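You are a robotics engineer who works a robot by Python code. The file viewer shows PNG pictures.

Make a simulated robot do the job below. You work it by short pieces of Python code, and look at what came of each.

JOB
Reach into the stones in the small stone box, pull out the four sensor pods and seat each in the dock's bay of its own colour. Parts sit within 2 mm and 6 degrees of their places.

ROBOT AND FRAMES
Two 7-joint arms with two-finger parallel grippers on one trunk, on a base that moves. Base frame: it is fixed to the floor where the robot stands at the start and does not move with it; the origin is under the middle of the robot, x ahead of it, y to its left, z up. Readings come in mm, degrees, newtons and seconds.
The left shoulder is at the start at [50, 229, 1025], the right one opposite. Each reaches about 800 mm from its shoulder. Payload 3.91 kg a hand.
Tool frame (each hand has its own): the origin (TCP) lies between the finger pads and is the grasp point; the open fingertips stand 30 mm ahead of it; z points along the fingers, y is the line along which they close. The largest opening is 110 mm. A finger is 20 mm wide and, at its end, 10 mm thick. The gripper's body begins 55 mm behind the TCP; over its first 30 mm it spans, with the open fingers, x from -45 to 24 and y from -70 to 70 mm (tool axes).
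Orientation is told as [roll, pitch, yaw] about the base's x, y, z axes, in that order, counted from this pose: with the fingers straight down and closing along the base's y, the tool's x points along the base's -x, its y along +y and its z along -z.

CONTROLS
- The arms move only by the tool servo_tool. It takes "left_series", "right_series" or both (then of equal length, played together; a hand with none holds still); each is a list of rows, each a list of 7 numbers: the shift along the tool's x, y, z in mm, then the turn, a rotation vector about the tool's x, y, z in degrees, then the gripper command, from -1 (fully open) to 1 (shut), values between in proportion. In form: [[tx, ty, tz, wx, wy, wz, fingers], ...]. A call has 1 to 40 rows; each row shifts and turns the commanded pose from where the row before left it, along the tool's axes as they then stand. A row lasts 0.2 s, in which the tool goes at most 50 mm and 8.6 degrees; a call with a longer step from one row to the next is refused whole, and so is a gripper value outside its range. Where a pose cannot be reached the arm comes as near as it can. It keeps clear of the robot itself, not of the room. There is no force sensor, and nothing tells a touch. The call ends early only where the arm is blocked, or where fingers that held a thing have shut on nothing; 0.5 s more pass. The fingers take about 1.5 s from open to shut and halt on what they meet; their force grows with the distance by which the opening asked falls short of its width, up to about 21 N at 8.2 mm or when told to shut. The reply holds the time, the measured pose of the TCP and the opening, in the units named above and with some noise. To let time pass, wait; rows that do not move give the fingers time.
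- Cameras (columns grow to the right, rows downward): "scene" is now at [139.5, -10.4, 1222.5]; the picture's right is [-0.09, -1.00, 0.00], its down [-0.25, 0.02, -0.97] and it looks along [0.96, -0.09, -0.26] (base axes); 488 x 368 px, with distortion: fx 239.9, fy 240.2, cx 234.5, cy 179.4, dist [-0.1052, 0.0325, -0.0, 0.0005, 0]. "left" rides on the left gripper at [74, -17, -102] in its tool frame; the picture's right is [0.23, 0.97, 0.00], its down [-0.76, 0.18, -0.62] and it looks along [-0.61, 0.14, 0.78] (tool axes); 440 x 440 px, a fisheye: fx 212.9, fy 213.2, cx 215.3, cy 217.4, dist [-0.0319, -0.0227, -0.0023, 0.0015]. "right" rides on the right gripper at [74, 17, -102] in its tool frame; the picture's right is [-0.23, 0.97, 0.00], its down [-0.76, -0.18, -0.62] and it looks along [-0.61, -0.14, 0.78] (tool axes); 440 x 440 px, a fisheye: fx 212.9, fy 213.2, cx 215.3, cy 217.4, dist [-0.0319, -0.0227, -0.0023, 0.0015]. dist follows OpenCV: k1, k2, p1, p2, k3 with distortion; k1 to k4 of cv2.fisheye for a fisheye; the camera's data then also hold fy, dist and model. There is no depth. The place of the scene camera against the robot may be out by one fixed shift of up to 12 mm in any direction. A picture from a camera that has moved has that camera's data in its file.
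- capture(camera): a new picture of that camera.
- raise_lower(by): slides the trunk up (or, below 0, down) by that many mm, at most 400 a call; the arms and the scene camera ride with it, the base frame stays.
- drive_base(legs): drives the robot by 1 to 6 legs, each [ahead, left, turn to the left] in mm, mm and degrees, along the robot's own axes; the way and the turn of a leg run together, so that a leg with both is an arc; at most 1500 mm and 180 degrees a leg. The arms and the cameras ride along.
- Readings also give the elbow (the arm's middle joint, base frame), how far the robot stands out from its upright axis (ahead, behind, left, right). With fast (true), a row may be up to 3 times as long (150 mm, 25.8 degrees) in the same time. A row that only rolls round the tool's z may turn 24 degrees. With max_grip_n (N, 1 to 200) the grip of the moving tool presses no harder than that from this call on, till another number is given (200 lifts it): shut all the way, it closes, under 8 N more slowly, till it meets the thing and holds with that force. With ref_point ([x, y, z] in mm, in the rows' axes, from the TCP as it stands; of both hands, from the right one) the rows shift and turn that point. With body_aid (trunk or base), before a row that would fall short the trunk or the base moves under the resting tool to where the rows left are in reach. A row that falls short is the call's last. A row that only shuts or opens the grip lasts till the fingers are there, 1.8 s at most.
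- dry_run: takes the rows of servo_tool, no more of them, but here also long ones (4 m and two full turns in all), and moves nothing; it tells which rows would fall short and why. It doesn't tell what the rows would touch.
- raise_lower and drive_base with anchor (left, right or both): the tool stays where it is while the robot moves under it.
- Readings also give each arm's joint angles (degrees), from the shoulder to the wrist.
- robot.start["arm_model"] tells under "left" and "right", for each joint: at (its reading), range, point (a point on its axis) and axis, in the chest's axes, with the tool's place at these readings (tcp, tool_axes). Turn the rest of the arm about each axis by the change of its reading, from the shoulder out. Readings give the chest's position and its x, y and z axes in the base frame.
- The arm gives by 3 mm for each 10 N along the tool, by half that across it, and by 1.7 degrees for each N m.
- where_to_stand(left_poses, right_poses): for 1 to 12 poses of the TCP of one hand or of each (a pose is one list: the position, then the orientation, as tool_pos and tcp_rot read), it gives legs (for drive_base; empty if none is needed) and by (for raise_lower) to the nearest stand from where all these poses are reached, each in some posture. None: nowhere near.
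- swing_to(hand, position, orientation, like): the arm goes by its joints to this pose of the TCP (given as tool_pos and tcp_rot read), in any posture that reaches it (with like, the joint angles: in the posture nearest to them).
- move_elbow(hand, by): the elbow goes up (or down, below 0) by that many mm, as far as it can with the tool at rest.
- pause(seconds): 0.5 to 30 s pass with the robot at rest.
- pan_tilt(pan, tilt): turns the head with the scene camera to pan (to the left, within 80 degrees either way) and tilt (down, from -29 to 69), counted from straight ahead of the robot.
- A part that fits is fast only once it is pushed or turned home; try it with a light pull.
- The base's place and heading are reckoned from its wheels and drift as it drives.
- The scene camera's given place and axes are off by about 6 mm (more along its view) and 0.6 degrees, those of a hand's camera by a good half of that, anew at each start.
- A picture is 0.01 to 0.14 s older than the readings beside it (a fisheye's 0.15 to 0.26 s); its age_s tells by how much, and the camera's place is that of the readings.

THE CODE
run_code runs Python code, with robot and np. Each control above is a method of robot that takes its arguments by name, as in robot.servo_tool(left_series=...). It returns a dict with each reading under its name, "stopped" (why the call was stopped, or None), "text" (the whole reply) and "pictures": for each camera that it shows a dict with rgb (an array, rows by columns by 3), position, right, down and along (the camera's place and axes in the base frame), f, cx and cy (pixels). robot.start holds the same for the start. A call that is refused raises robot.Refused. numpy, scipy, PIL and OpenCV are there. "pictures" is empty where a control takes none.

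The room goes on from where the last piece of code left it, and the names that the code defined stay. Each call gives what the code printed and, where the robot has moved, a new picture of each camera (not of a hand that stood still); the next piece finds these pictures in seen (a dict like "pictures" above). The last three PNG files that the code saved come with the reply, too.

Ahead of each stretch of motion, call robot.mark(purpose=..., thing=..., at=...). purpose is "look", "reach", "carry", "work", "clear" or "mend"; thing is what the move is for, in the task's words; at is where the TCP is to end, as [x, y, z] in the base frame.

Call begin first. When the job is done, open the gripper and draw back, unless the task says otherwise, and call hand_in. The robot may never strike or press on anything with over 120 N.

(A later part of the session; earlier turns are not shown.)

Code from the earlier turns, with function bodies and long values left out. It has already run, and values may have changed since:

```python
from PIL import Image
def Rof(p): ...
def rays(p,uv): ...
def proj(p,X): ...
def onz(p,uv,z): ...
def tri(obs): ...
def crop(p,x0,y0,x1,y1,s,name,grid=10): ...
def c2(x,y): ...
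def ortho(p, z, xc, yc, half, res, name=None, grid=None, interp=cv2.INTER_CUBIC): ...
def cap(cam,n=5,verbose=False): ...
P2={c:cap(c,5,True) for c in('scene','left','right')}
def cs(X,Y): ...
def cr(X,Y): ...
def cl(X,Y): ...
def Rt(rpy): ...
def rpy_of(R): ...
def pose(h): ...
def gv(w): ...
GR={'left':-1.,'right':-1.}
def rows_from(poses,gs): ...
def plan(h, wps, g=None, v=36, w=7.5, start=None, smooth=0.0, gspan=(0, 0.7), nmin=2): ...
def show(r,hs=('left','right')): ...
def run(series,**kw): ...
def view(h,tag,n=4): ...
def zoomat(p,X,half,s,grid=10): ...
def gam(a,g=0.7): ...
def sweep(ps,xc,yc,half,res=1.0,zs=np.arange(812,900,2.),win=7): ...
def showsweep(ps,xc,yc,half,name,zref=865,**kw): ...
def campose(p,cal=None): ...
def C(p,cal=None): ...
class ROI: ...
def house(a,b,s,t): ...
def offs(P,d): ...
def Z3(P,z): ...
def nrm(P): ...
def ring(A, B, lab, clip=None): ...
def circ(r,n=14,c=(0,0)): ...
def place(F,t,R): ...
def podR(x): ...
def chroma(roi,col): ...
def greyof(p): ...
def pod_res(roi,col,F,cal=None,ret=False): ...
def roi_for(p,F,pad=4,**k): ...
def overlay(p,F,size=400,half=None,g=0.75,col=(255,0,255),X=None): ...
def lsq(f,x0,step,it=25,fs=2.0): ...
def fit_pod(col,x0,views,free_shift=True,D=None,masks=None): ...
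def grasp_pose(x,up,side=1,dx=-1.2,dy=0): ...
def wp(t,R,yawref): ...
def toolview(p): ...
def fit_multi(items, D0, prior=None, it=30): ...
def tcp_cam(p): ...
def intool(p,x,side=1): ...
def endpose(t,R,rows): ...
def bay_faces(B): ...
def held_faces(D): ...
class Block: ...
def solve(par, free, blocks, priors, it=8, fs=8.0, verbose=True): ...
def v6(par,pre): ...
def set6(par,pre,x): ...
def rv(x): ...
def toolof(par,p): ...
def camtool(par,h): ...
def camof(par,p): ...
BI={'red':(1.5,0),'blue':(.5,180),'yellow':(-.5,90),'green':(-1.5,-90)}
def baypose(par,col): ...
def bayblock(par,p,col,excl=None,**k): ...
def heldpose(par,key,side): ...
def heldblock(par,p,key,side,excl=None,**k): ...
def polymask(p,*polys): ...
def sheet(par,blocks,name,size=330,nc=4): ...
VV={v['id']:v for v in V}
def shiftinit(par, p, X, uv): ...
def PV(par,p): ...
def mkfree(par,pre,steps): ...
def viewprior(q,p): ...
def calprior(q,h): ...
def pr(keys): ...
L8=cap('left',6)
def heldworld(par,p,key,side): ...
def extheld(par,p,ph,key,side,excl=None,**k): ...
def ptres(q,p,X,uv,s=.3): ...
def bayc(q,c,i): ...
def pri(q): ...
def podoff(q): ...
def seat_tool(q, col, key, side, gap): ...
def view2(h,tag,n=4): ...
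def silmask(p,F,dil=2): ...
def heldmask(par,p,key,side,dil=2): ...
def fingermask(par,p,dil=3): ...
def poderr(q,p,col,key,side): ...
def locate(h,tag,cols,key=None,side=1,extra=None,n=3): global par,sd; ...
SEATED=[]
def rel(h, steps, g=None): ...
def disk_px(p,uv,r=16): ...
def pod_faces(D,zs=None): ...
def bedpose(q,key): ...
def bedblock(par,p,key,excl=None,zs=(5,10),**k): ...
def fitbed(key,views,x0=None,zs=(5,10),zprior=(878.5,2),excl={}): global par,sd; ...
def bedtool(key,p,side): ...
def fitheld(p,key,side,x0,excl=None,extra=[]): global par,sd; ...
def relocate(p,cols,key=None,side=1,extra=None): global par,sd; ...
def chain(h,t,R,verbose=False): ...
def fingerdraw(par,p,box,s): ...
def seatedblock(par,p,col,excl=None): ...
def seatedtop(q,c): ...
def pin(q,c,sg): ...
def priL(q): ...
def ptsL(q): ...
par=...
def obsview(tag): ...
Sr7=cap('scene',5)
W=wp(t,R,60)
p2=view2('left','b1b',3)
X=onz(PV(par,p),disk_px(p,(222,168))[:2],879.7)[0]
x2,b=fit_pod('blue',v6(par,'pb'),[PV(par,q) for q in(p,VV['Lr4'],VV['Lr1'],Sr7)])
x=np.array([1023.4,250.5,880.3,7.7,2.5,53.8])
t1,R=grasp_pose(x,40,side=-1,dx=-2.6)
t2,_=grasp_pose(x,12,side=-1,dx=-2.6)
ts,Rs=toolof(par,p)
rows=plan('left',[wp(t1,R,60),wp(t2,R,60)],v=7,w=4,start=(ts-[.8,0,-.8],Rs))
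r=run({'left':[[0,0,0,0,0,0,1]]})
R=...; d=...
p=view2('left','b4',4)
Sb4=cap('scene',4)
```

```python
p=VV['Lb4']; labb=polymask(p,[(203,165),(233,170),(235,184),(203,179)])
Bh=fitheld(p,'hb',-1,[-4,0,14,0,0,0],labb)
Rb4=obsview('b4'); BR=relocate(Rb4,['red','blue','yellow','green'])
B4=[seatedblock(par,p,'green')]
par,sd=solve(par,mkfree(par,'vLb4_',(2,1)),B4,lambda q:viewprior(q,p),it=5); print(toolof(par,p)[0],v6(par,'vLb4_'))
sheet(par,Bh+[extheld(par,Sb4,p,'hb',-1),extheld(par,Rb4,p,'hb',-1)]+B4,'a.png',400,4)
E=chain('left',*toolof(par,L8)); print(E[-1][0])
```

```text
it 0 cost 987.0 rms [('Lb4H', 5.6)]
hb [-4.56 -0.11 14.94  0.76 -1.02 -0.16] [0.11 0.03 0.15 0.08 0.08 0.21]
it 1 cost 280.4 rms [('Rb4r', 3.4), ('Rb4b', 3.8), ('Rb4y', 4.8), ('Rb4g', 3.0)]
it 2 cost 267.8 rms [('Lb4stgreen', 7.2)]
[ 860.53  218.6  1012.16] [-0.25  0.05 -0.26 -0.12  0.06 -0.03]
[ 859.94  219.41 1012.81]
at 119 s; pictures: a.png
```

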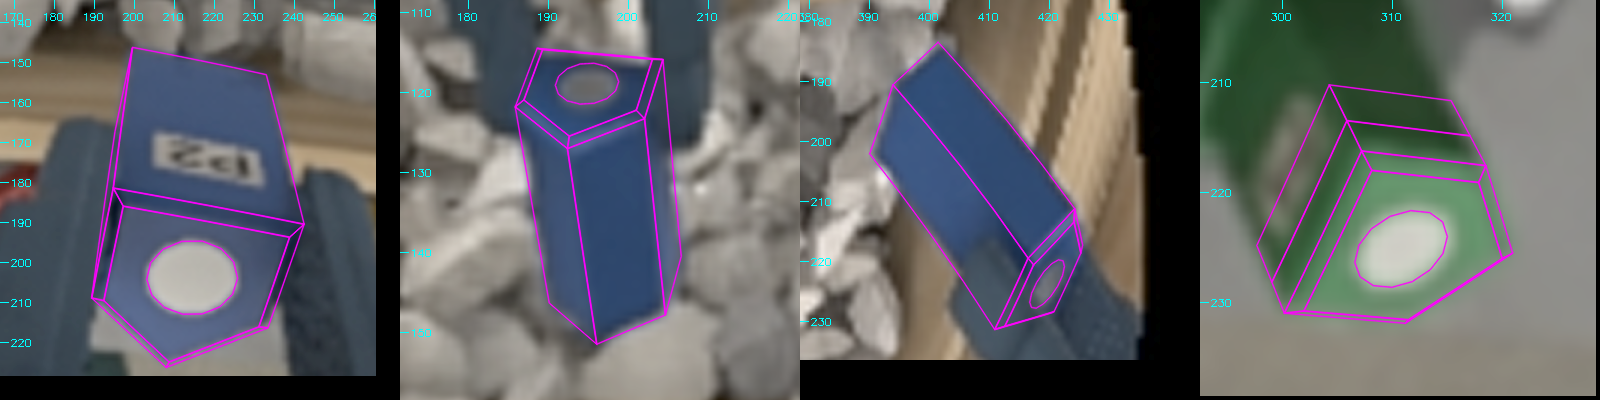

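```python
t1,R=seat_tool(par,'blue','hb',-1,50); t2,_=seat_tool(par,'blue','hb',-1,6); W=wp(t2,R,168); print(np.array(W))
run({'left':plan('left',[[775,219,1011,*W[3:]],wp(t1,R,168),W],v=24,smooth=1.0,start=(E[-1][0]+[-1.8,-.3,-1],toolof(par,p)[1]))})
p=view2('left','b5',4); Sb5=cap('scene',4); Sb5['id']='Sb5'; Rb5=obsview('b5')
Bs=relocate(p,['red','blue','yellow','green'],'hb',-1)
print(toolof(par,p)[0],v6(par,'vLb5_'),poderr(par,p,'blue','hb',-1),disk_px(p,(215,204)),disk_px(VV['Lb4'],(215,204)))
xm=extheld(par,Rb5,p,'hb',-1); BR=relocate(Rb5,['red','blue','yellow','green'],extra=silmask(Rb5,xm.F(*xm.loc(par)),2))
Image.fromarray(gam(crop(p,110,100,330,235,5,None,10))).save('a.png'); sheet(par,Bs[:3]+[heldblock(par,p,'hb',-1),extheld(par,Sb5,p,'hb',-1),extheld(par,Rb5,p,'hb',-1)],'b.png',500,3)
```

```text
[756.44 221.11 922.98   0.76   1.02 168.23]
t 121.5 stopped None chest [393.8, 232.2, 1164.1]
left [757.3, 223.2, 922.7] [0.6, 1.1, 167.7] w 29.6 q [106.9, 22.6, -117.5, 117.2, -86.0, 63.9, 88.6] elbow [782.4, 496.9, 1243.7]
it 0 cost 825.8 rms [('Lb5r', 5.5), ('Lb5b', 4.2), ('Lb5y', 4.8), ('Lb5g', 3.6)]
[754.84 222.48 924.75] [-1.75  0.07 -0.17  0.03 -0.04  0.05] (array([ 1.81, -1.32,  7.77]), array([-0.17,  0.02, -0.42])) [214.54 203.73  10.9 ] [214.6  203.8   10.97]
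it 1 cost 233.6 rms [('Rb5r', 3.1), ('Rb5b', 6.1), ('Rb5y', 4.3), ('Rb5g', 2.9)]
at 121 s; pictures: scene, left, a.png, b.png
```

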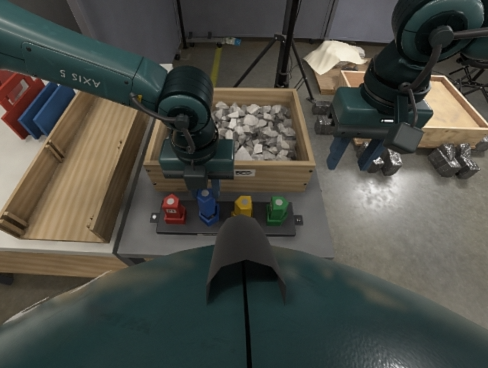

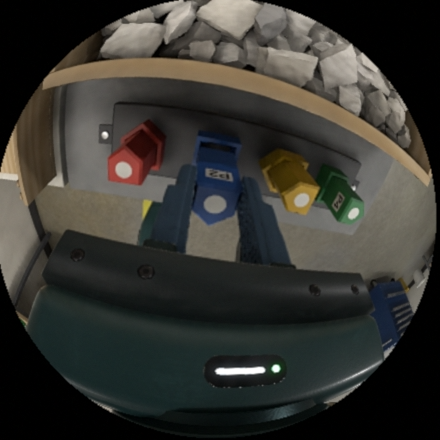

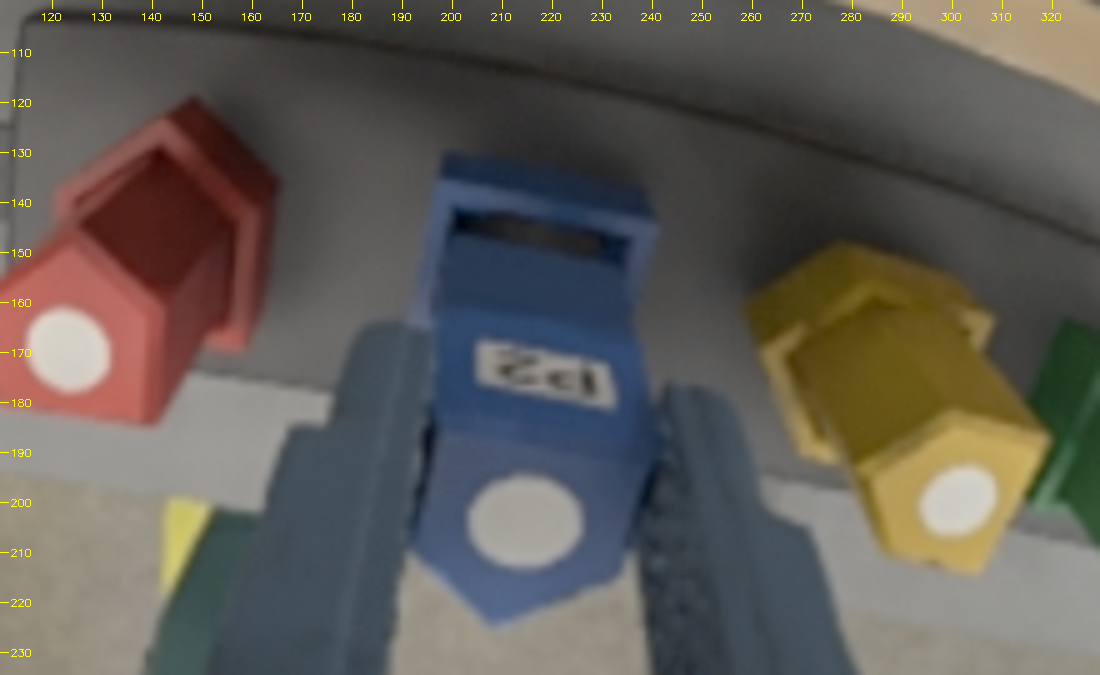

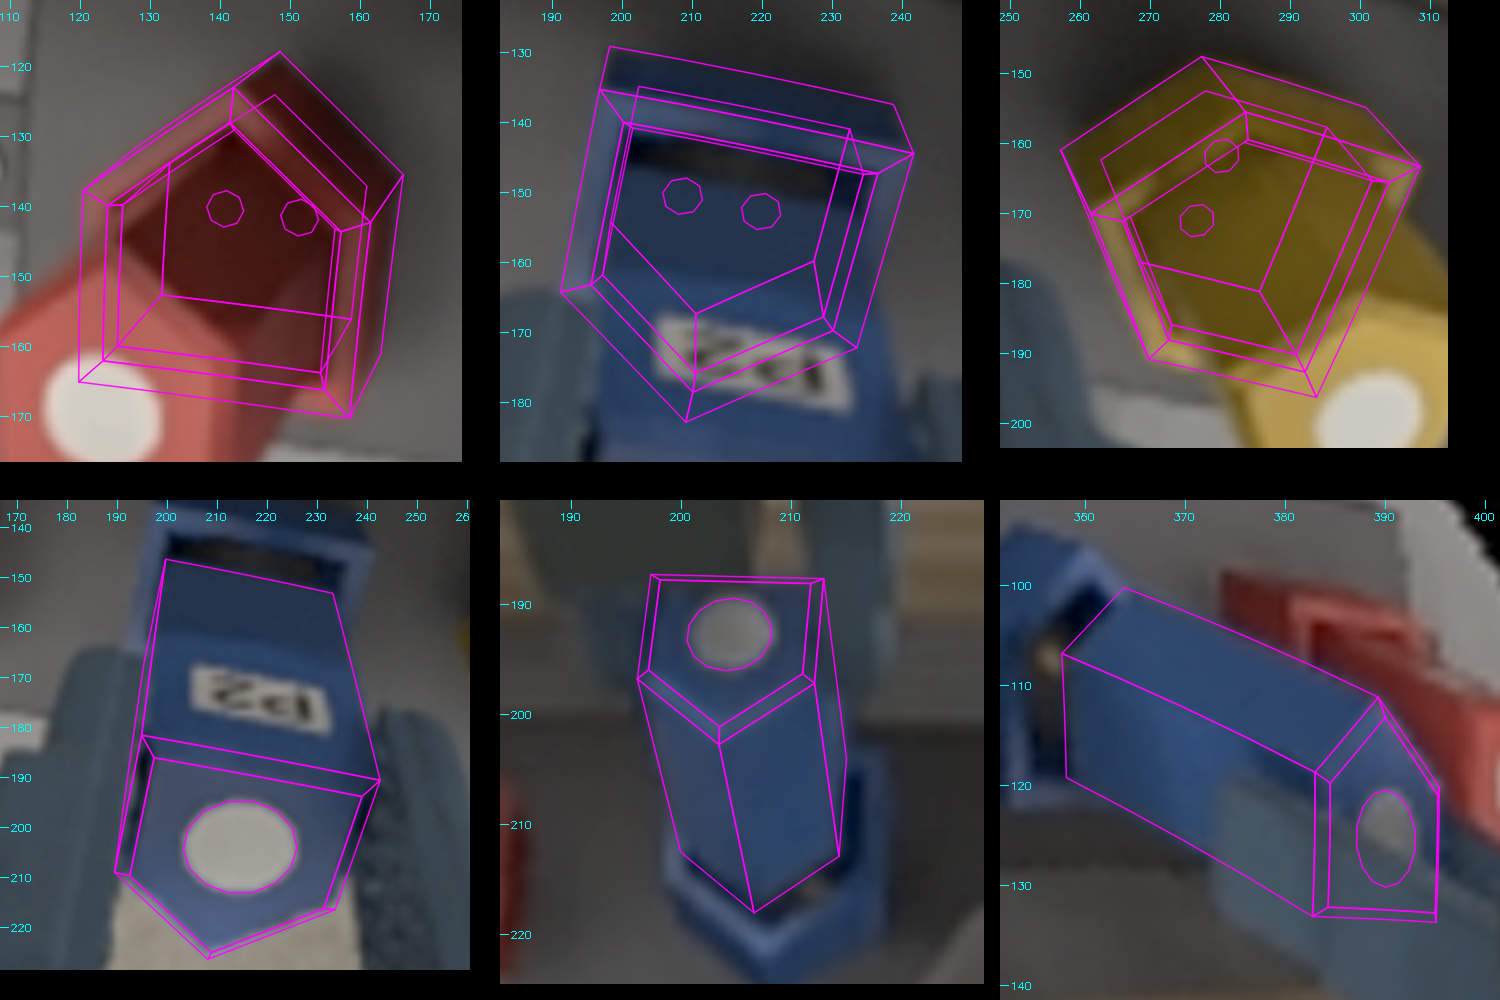

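```python
_,Rb=baypose(par,'blue')
rows=rel('left',[Rb@[-1.3,1.0,-2.5],[0,0,-2.5],[0,0,-2],[0,0,-2],[0,0,-2],[0,0,-2]]); rows[0][5]=-.3
run({'left':rows})
p=view2('left','b6',2); Bs=relocate(p,['red','blue','yellow','green'],'hb',-1)
print(toolof(par,p)[0],poderr(par,p,'blue','hb',-1),disk_px(p,(215,204)))
Image.fromarray(gam(crop(p,170,115,270,235,8,None,10))).save('a.png')
```

```text
t 122.9 stopped None chest [393.3, 232.4, 1164.2]
left [758.1, 220.4, 913.2] [1.1, 0.9, 168.3] w 29.6 q [105.4, 22.2, -118.2, 116.3, -87.2, 62.9, 89.0] elbow [784.4, 495.7, 1232.6]
it 1 cost 779.4 rms [('Lb6r', 5.0), ('Lb6b', 3.6), ('Lb6y', 5.1), ('Lb6g', 3.4)]
[757.27 219.85 915.42] (array([-0.92,  1.56, -1.54]), array([ 0.34, -0.11,  0.13])) [214.54 203.69  10.93]
at 123 s; pictures: scene, left, a.png
```

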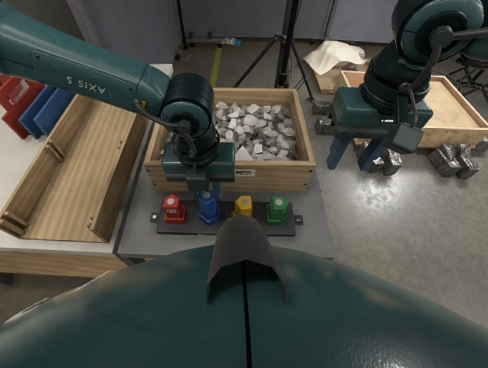

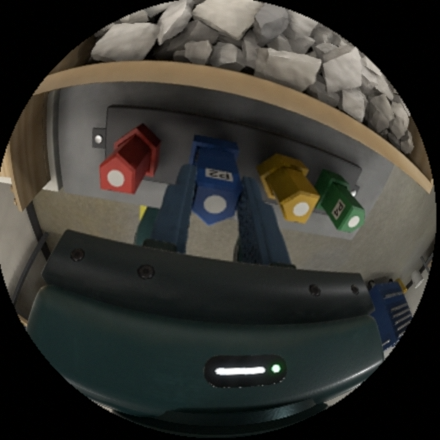

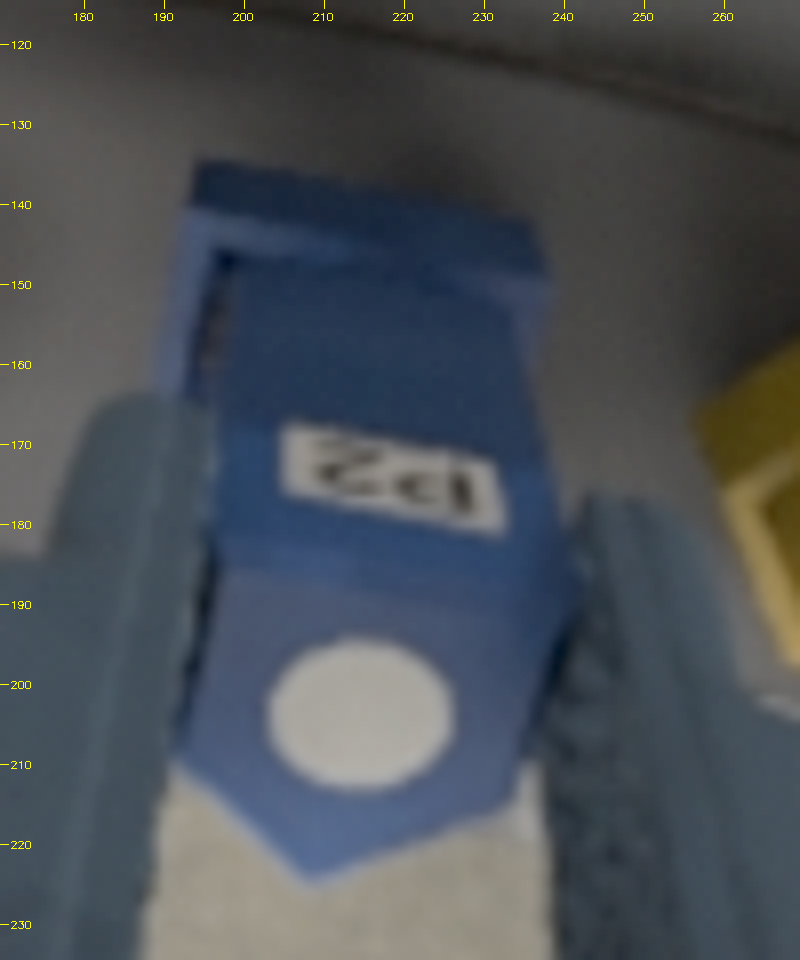

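```python
run({'left':rel('left',[Rb@[.2,-.3,2.6],Rb@[.45,-1.0,0],[0,0,-1],[0,0,-1.5],[0,0,-1.5]])})
p=view2('left','b7',2); Bs=relocate(p,['red','blue','yellow','green'],'hb',-1)
print(toolof(par,p)[0],poderr(par,p,'blue','hb',-1),disk_px(p,(215,204)))
Image.fromarray(gam(crop(p,170,115,270,235,8,None,10))).save('a.png')
```

```text
t 124.1 stopped None chest [394.2, 232.0, 1166.1]
left [758.4, 223.3, 908.9] [1.2, 1.0, 168.3] w 29.6 q [105.0, 22.4, -118.6, 116.6, -88.1, 62.5, 89.4] elbow [784.3, 497.0, 1228.2]
it 2 cost 817.0 rms [('Lb7r', 4.5), ('Lb7b', 3.7), ('Lb7y', 5.6), ('Lb7g', 3.1)]
[756.6  222.08 911.46] (array([ 0.08, -0.33, -5.51]), array([ 0.46, -0.03,  0.1 ])) [214.59 203.7   10.94]
at 124 s; pictures: scene, left, a.png
```

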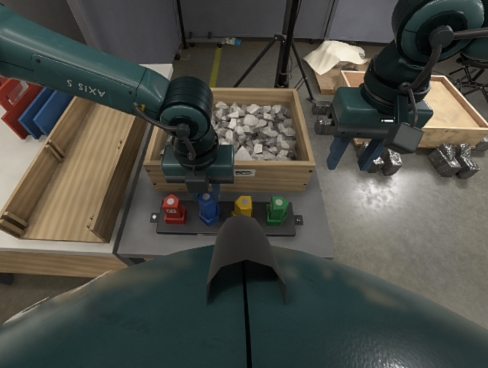

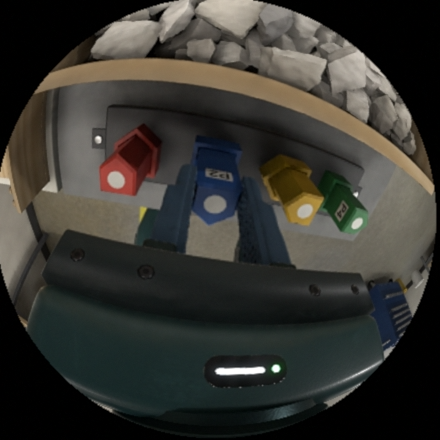

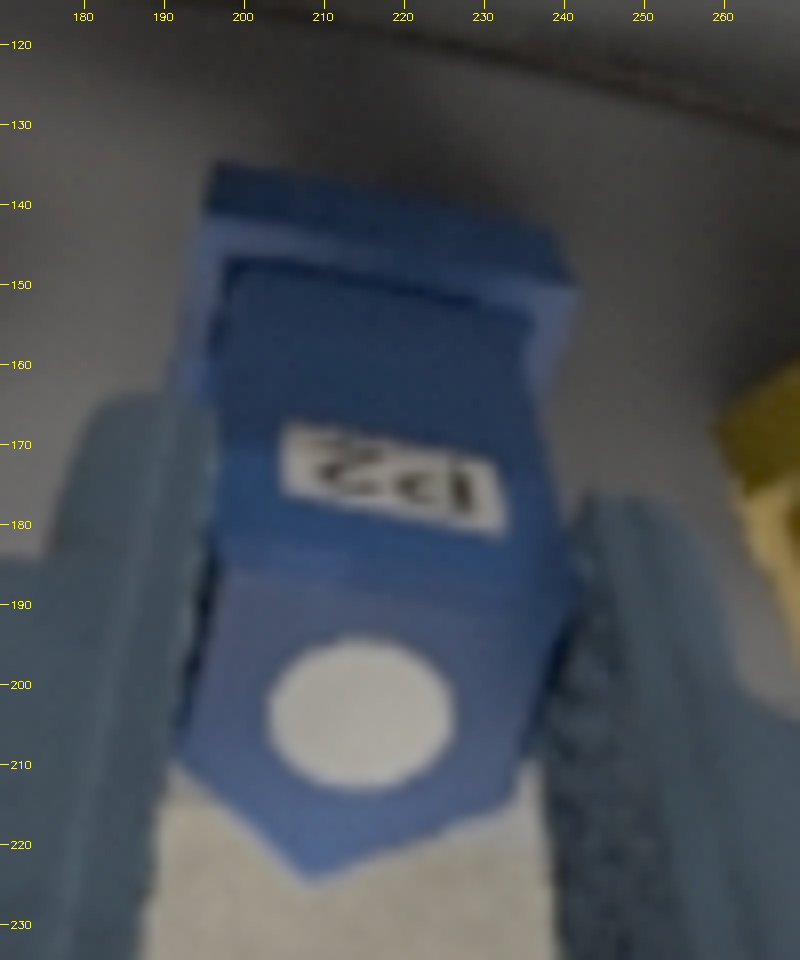

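```python
robot.mark(purpose="work",thing="blue sensor pod",at=[757,222,894])
run({'left':rel('left',[[0,0,-4],[0,0,-5.5],[0,0,-5.5],[0,0,-3.5],[0,0,-3],[0,0,-2]])})
p=view2('left','b8',3); Bs=relocate(p,['red','blue','yellow','green'],'hb',-1)
print(toolof(par,p)[0],poderr(par,p,'blue','hb',-1),disk_px(p,(215,204)))
Image.fromarray(gam(crop(p,80,110,390,250,4,None,10))).save('a.png')
```

```text
t 125.5 stopped None chest [391.7, 233.0, 1166.6]
left [758.9, 221.9, 894.7] [1.0, 1.2, 168.4] w 29.6 q [103.7, 21.0, -120.5, 115.4, -90.0, 60.7, 90.3] elbow [787.1, 487.2, 1226.1]
it 0 cost 670.0 rms [('Lb8r', 4.5), ('Lb8b', 1.8), ('Lb8y', 4.5), ('Lb8g', 3.4)]
[756.61 220.79 895.22] (array([ -0.49,   0.48, -21.78]), array([0.13, 0.19, 0.26])) [214.59 203.66  10.93]
at 126 s; pictures: scene, left, a.png
```

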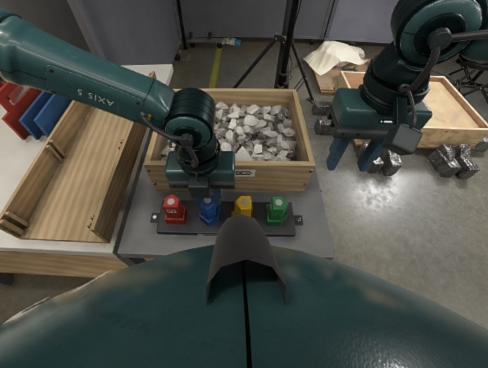

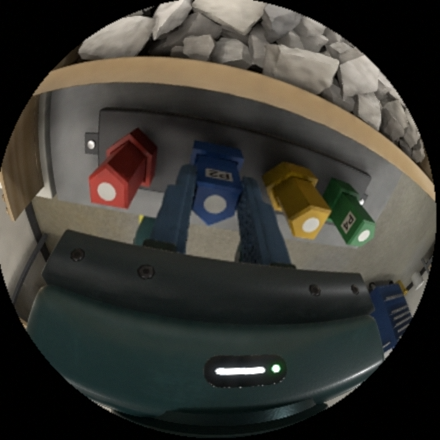

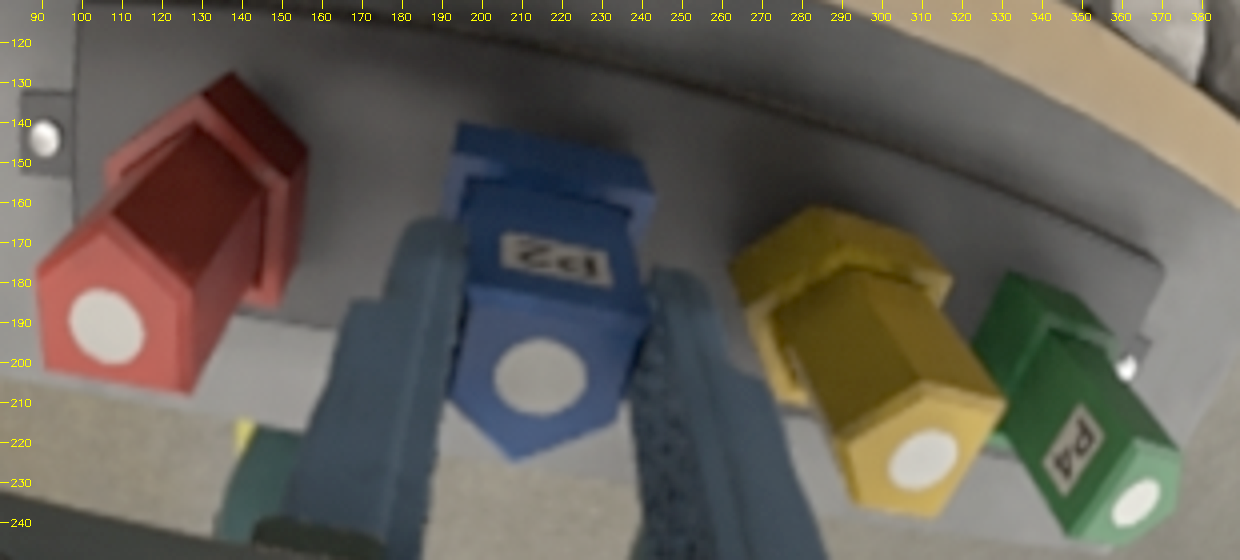

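```python
robot.mark(purpose="clear",thing="blue sensor pod",at=[765,290,1050])
r0=rel('left',[[0,0,4],[0,0,3]])+[[0,0,0,0,0,0,gv(40)]]+rel('left',[[0,0,8],[0,0,18],[0,0,24]],g=gv(40))
st=endpose(*pose('left'),r0); st=(st[0]-[0,0,7.5],st[1]); GR['left']=gv(40)
r1=plan('left',[[759,230,985,0,0,168],[765,290,1050,0,0,168]],v=32,smooth=1.0,start=st,g=-1.)
L=r0+r1; Rr=[[0,0,0,0,0,0,GR['right']]]*len(r0)+[[0,0,0,0,0,0,min(GR['right'],a[6])] for a in r1]
d=robot.dry_run(left_series=L,right_series=Rr)['text']; print(d)
if 'every' in d:
    run({'left':L,'right':Rr}); SEATED.append('blue')
Lf=view2('left','fin',4); Rf=view2('right','fin',4); Sf=cap('scene',5); Sf['id']='Sf'
crop(Sf,105,70,345,270,5,'a.png',20); Image.fromarray(gam(crop(Rf,215,50,435,260,5,None,20))).save('b.png')
```

```text
every row is in reach
t 128.5 stopped None chest [394.5, 232.5, 1165.4]
left [765.8, 290.0, 1047.3] [0.0, 0.2, 167.9] w 109.5 q [121.5, 38.5, -109.9, 122.5, -69.0, 78.1, 76.1] elbow [737.0, 584.0, 1290.7]
right [710.0, -10.9, 1017.3] [0.3, 0.0, -11.8] w 110.0 q [109.3, 52.0, -102.9, 126.0, -78.8, 84.9, -106.5] elbow [551.8, -265.1, 1230.7]
at 128 s; pictures: scene, right, left, a.png, b.png
```

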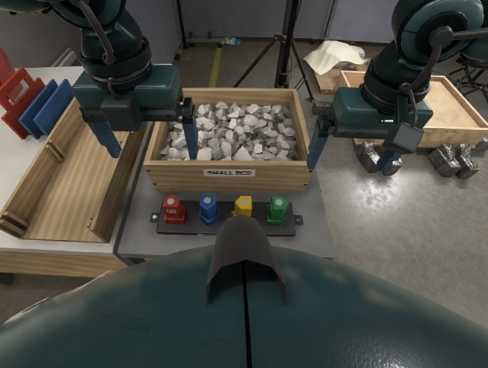

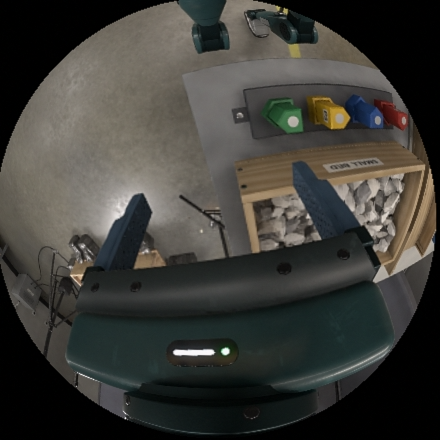

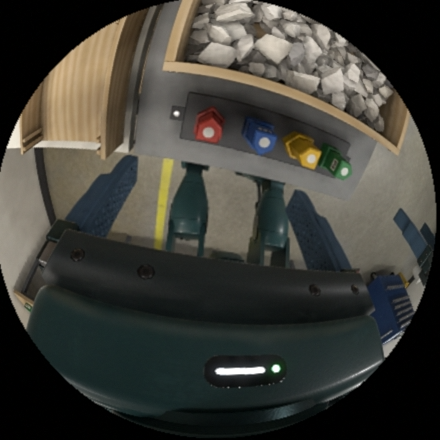

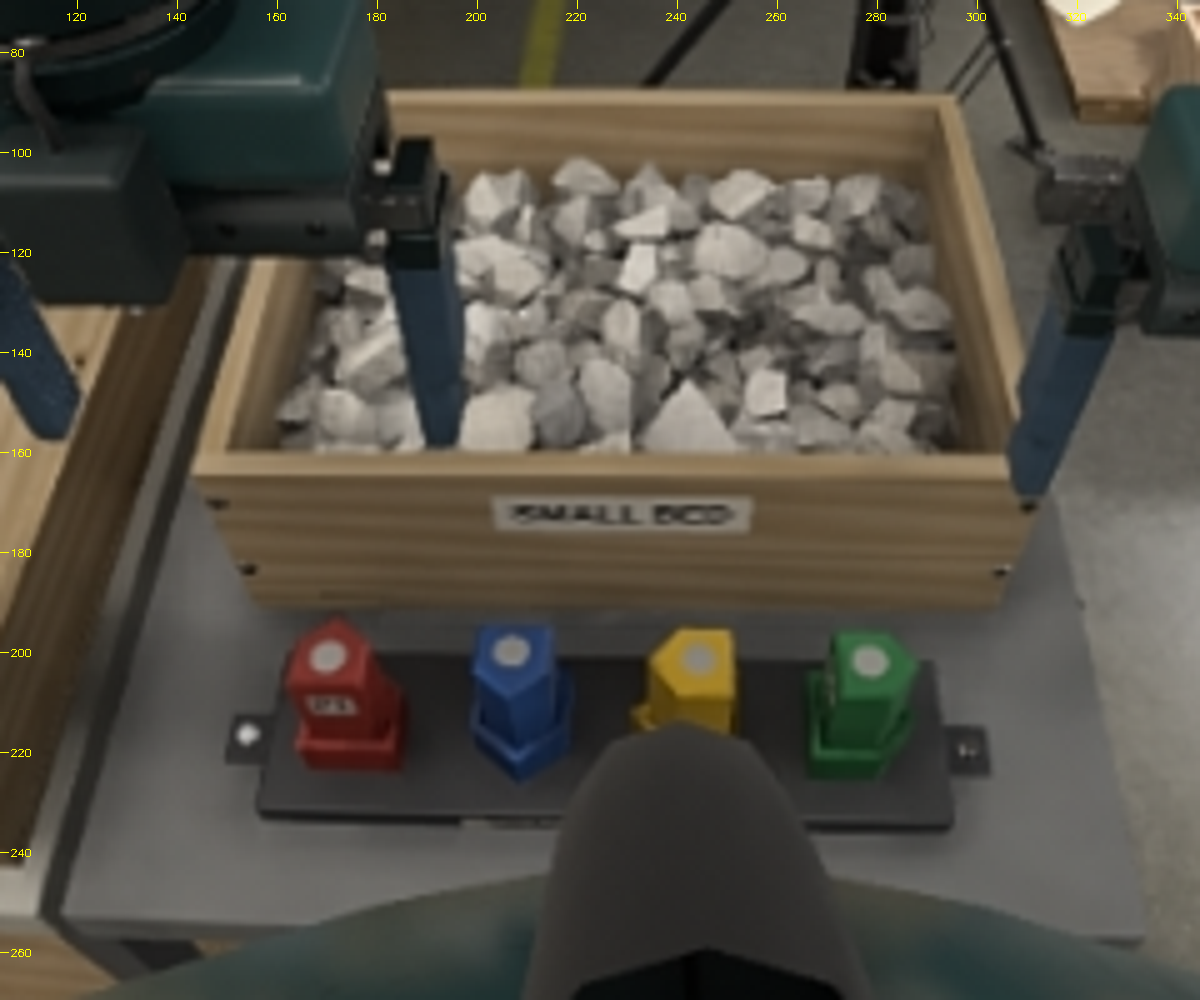

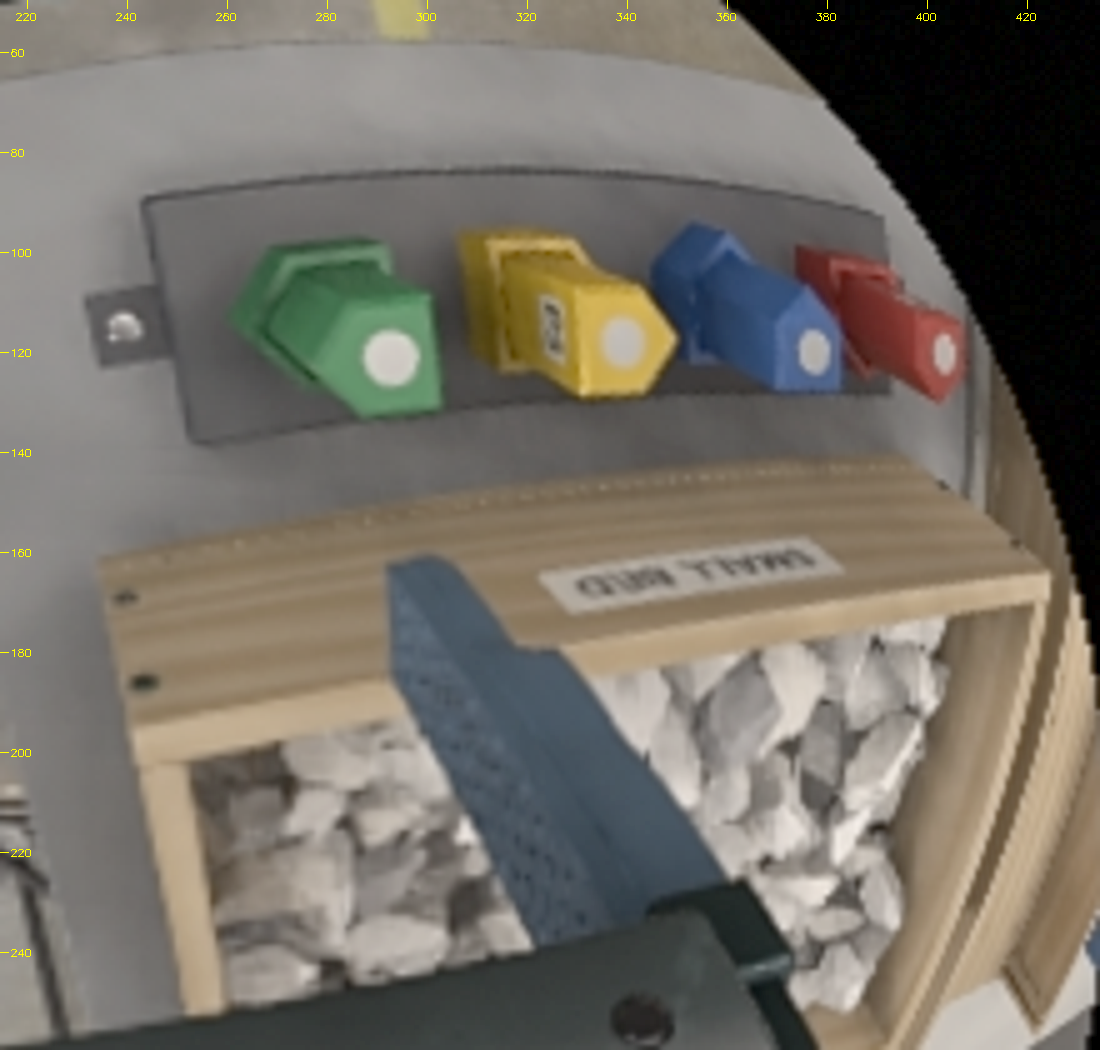

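```python
cols=list(BI)
Bf=relocate(Lf,cols)+relocate(Rf,cols)
for c in cols:
    Bs=[seatedblock(par,q,c) for q in(Lf,Rf,Sf)]; key='st'+c
    par,sd=solve(par,mkfree(par,key,(1,2)),Bs,lambda q:v6(q,key)/[5,5,5,10,10,10],it=6,verbose=False)
    print(c,'offset mm',v6(par,key)[:3],'turn deg',v6(par,key)[3:])
Image.fromarray(np.hstack([crop(P2['scene'],0,0,488,300,2,None,0),crop(Sr7,0,0,488,300,2,None,0)])).save('a.png')
Image.fromarray(np.hstack([gam(crop(Lf,0,0,440,300,2,None,0)),gam(crop(Rf,0,0,440,300,2,None,0))])).save('b.png')
```

```text
it 1 cost 162.1 rms [('Lfinr', 3.0), ('Lfinb', 2.4), ('Lfiny', 3.2), ('Lfing', 2.5)]
it 0 cost 152.5 rms [('Rfinr', 4.6), ('Rfinb', 2.9), ('Rfiny', 4.4), ('Rfing', 2.7)]
red offset mm [0.43 0.69 0.38] turn deg [ 0.58  4.36 -0.66]
blue offset mm [-0.29  0.31 -0.11] turn deg [-0.35 -0.62  0.14]
yellow offset mm [-0.65 -0.28 -0.36] turn deg [ 1.72 -0.02  0.36]
green offset mm [0.29 0.32 0.35] turn deg [-0.59  0.07  1.28]
at 128 s; pictures: a.png, b.png
```

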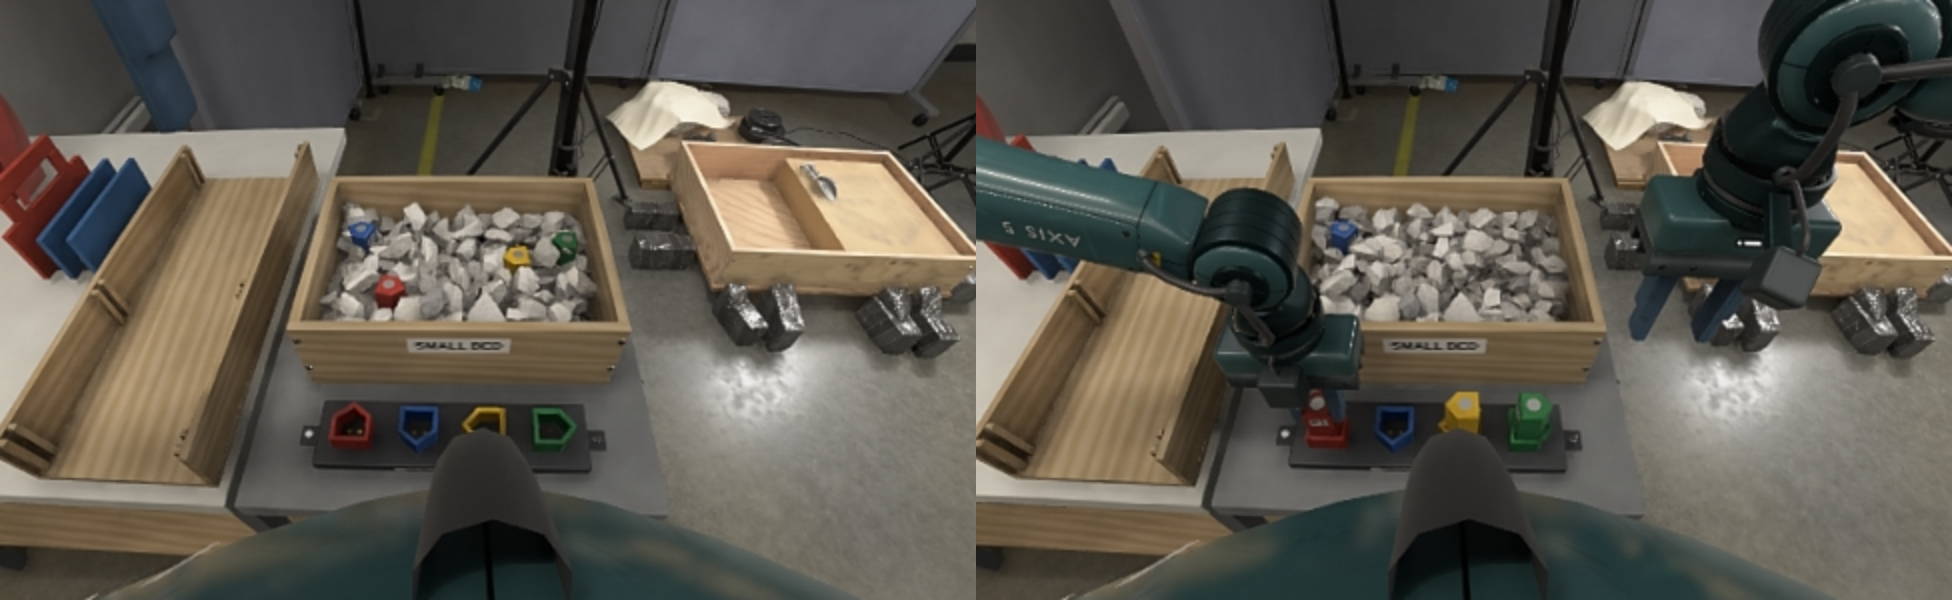

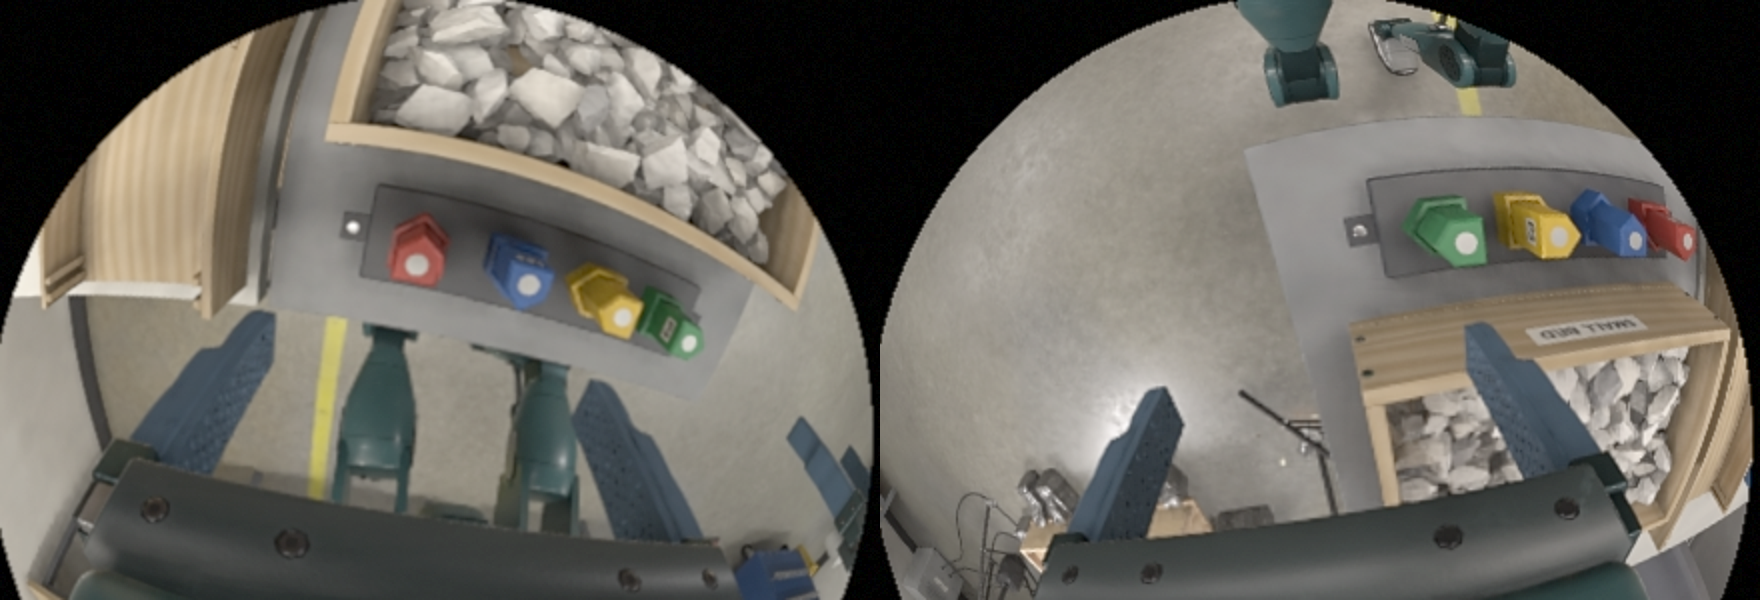

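```python
set6(par,'stred',np.zeros(6))
Bs=[seatedblock(par,VV[i],'red') for i in('Lb5','Lb8')]
par,sd=solve(par,mkfree(par,'stred',(1,2)),Bs,lambda q:v6(q,'stred')/[5,5,5,10,10,10],it=6,verbose=False); print(v6(par,'stred'))
print('speck now',onz(PV(par,Rf),(201,231),0),'before any grasp',onz(PV(par,VV['Rfar']),(185.5,207.7),0))
```

```text
[ 1.47  0.01  0.91  0.01 -0.04 -0.73]
speck now [[1522.15 -495.59    0.  ]] before any grasp [[1516.28 -492.27    0.  ]]
at 128 s; pictures: none, as the robot has not moved
```

Request:
hand_in()

```text
Handed in.
```

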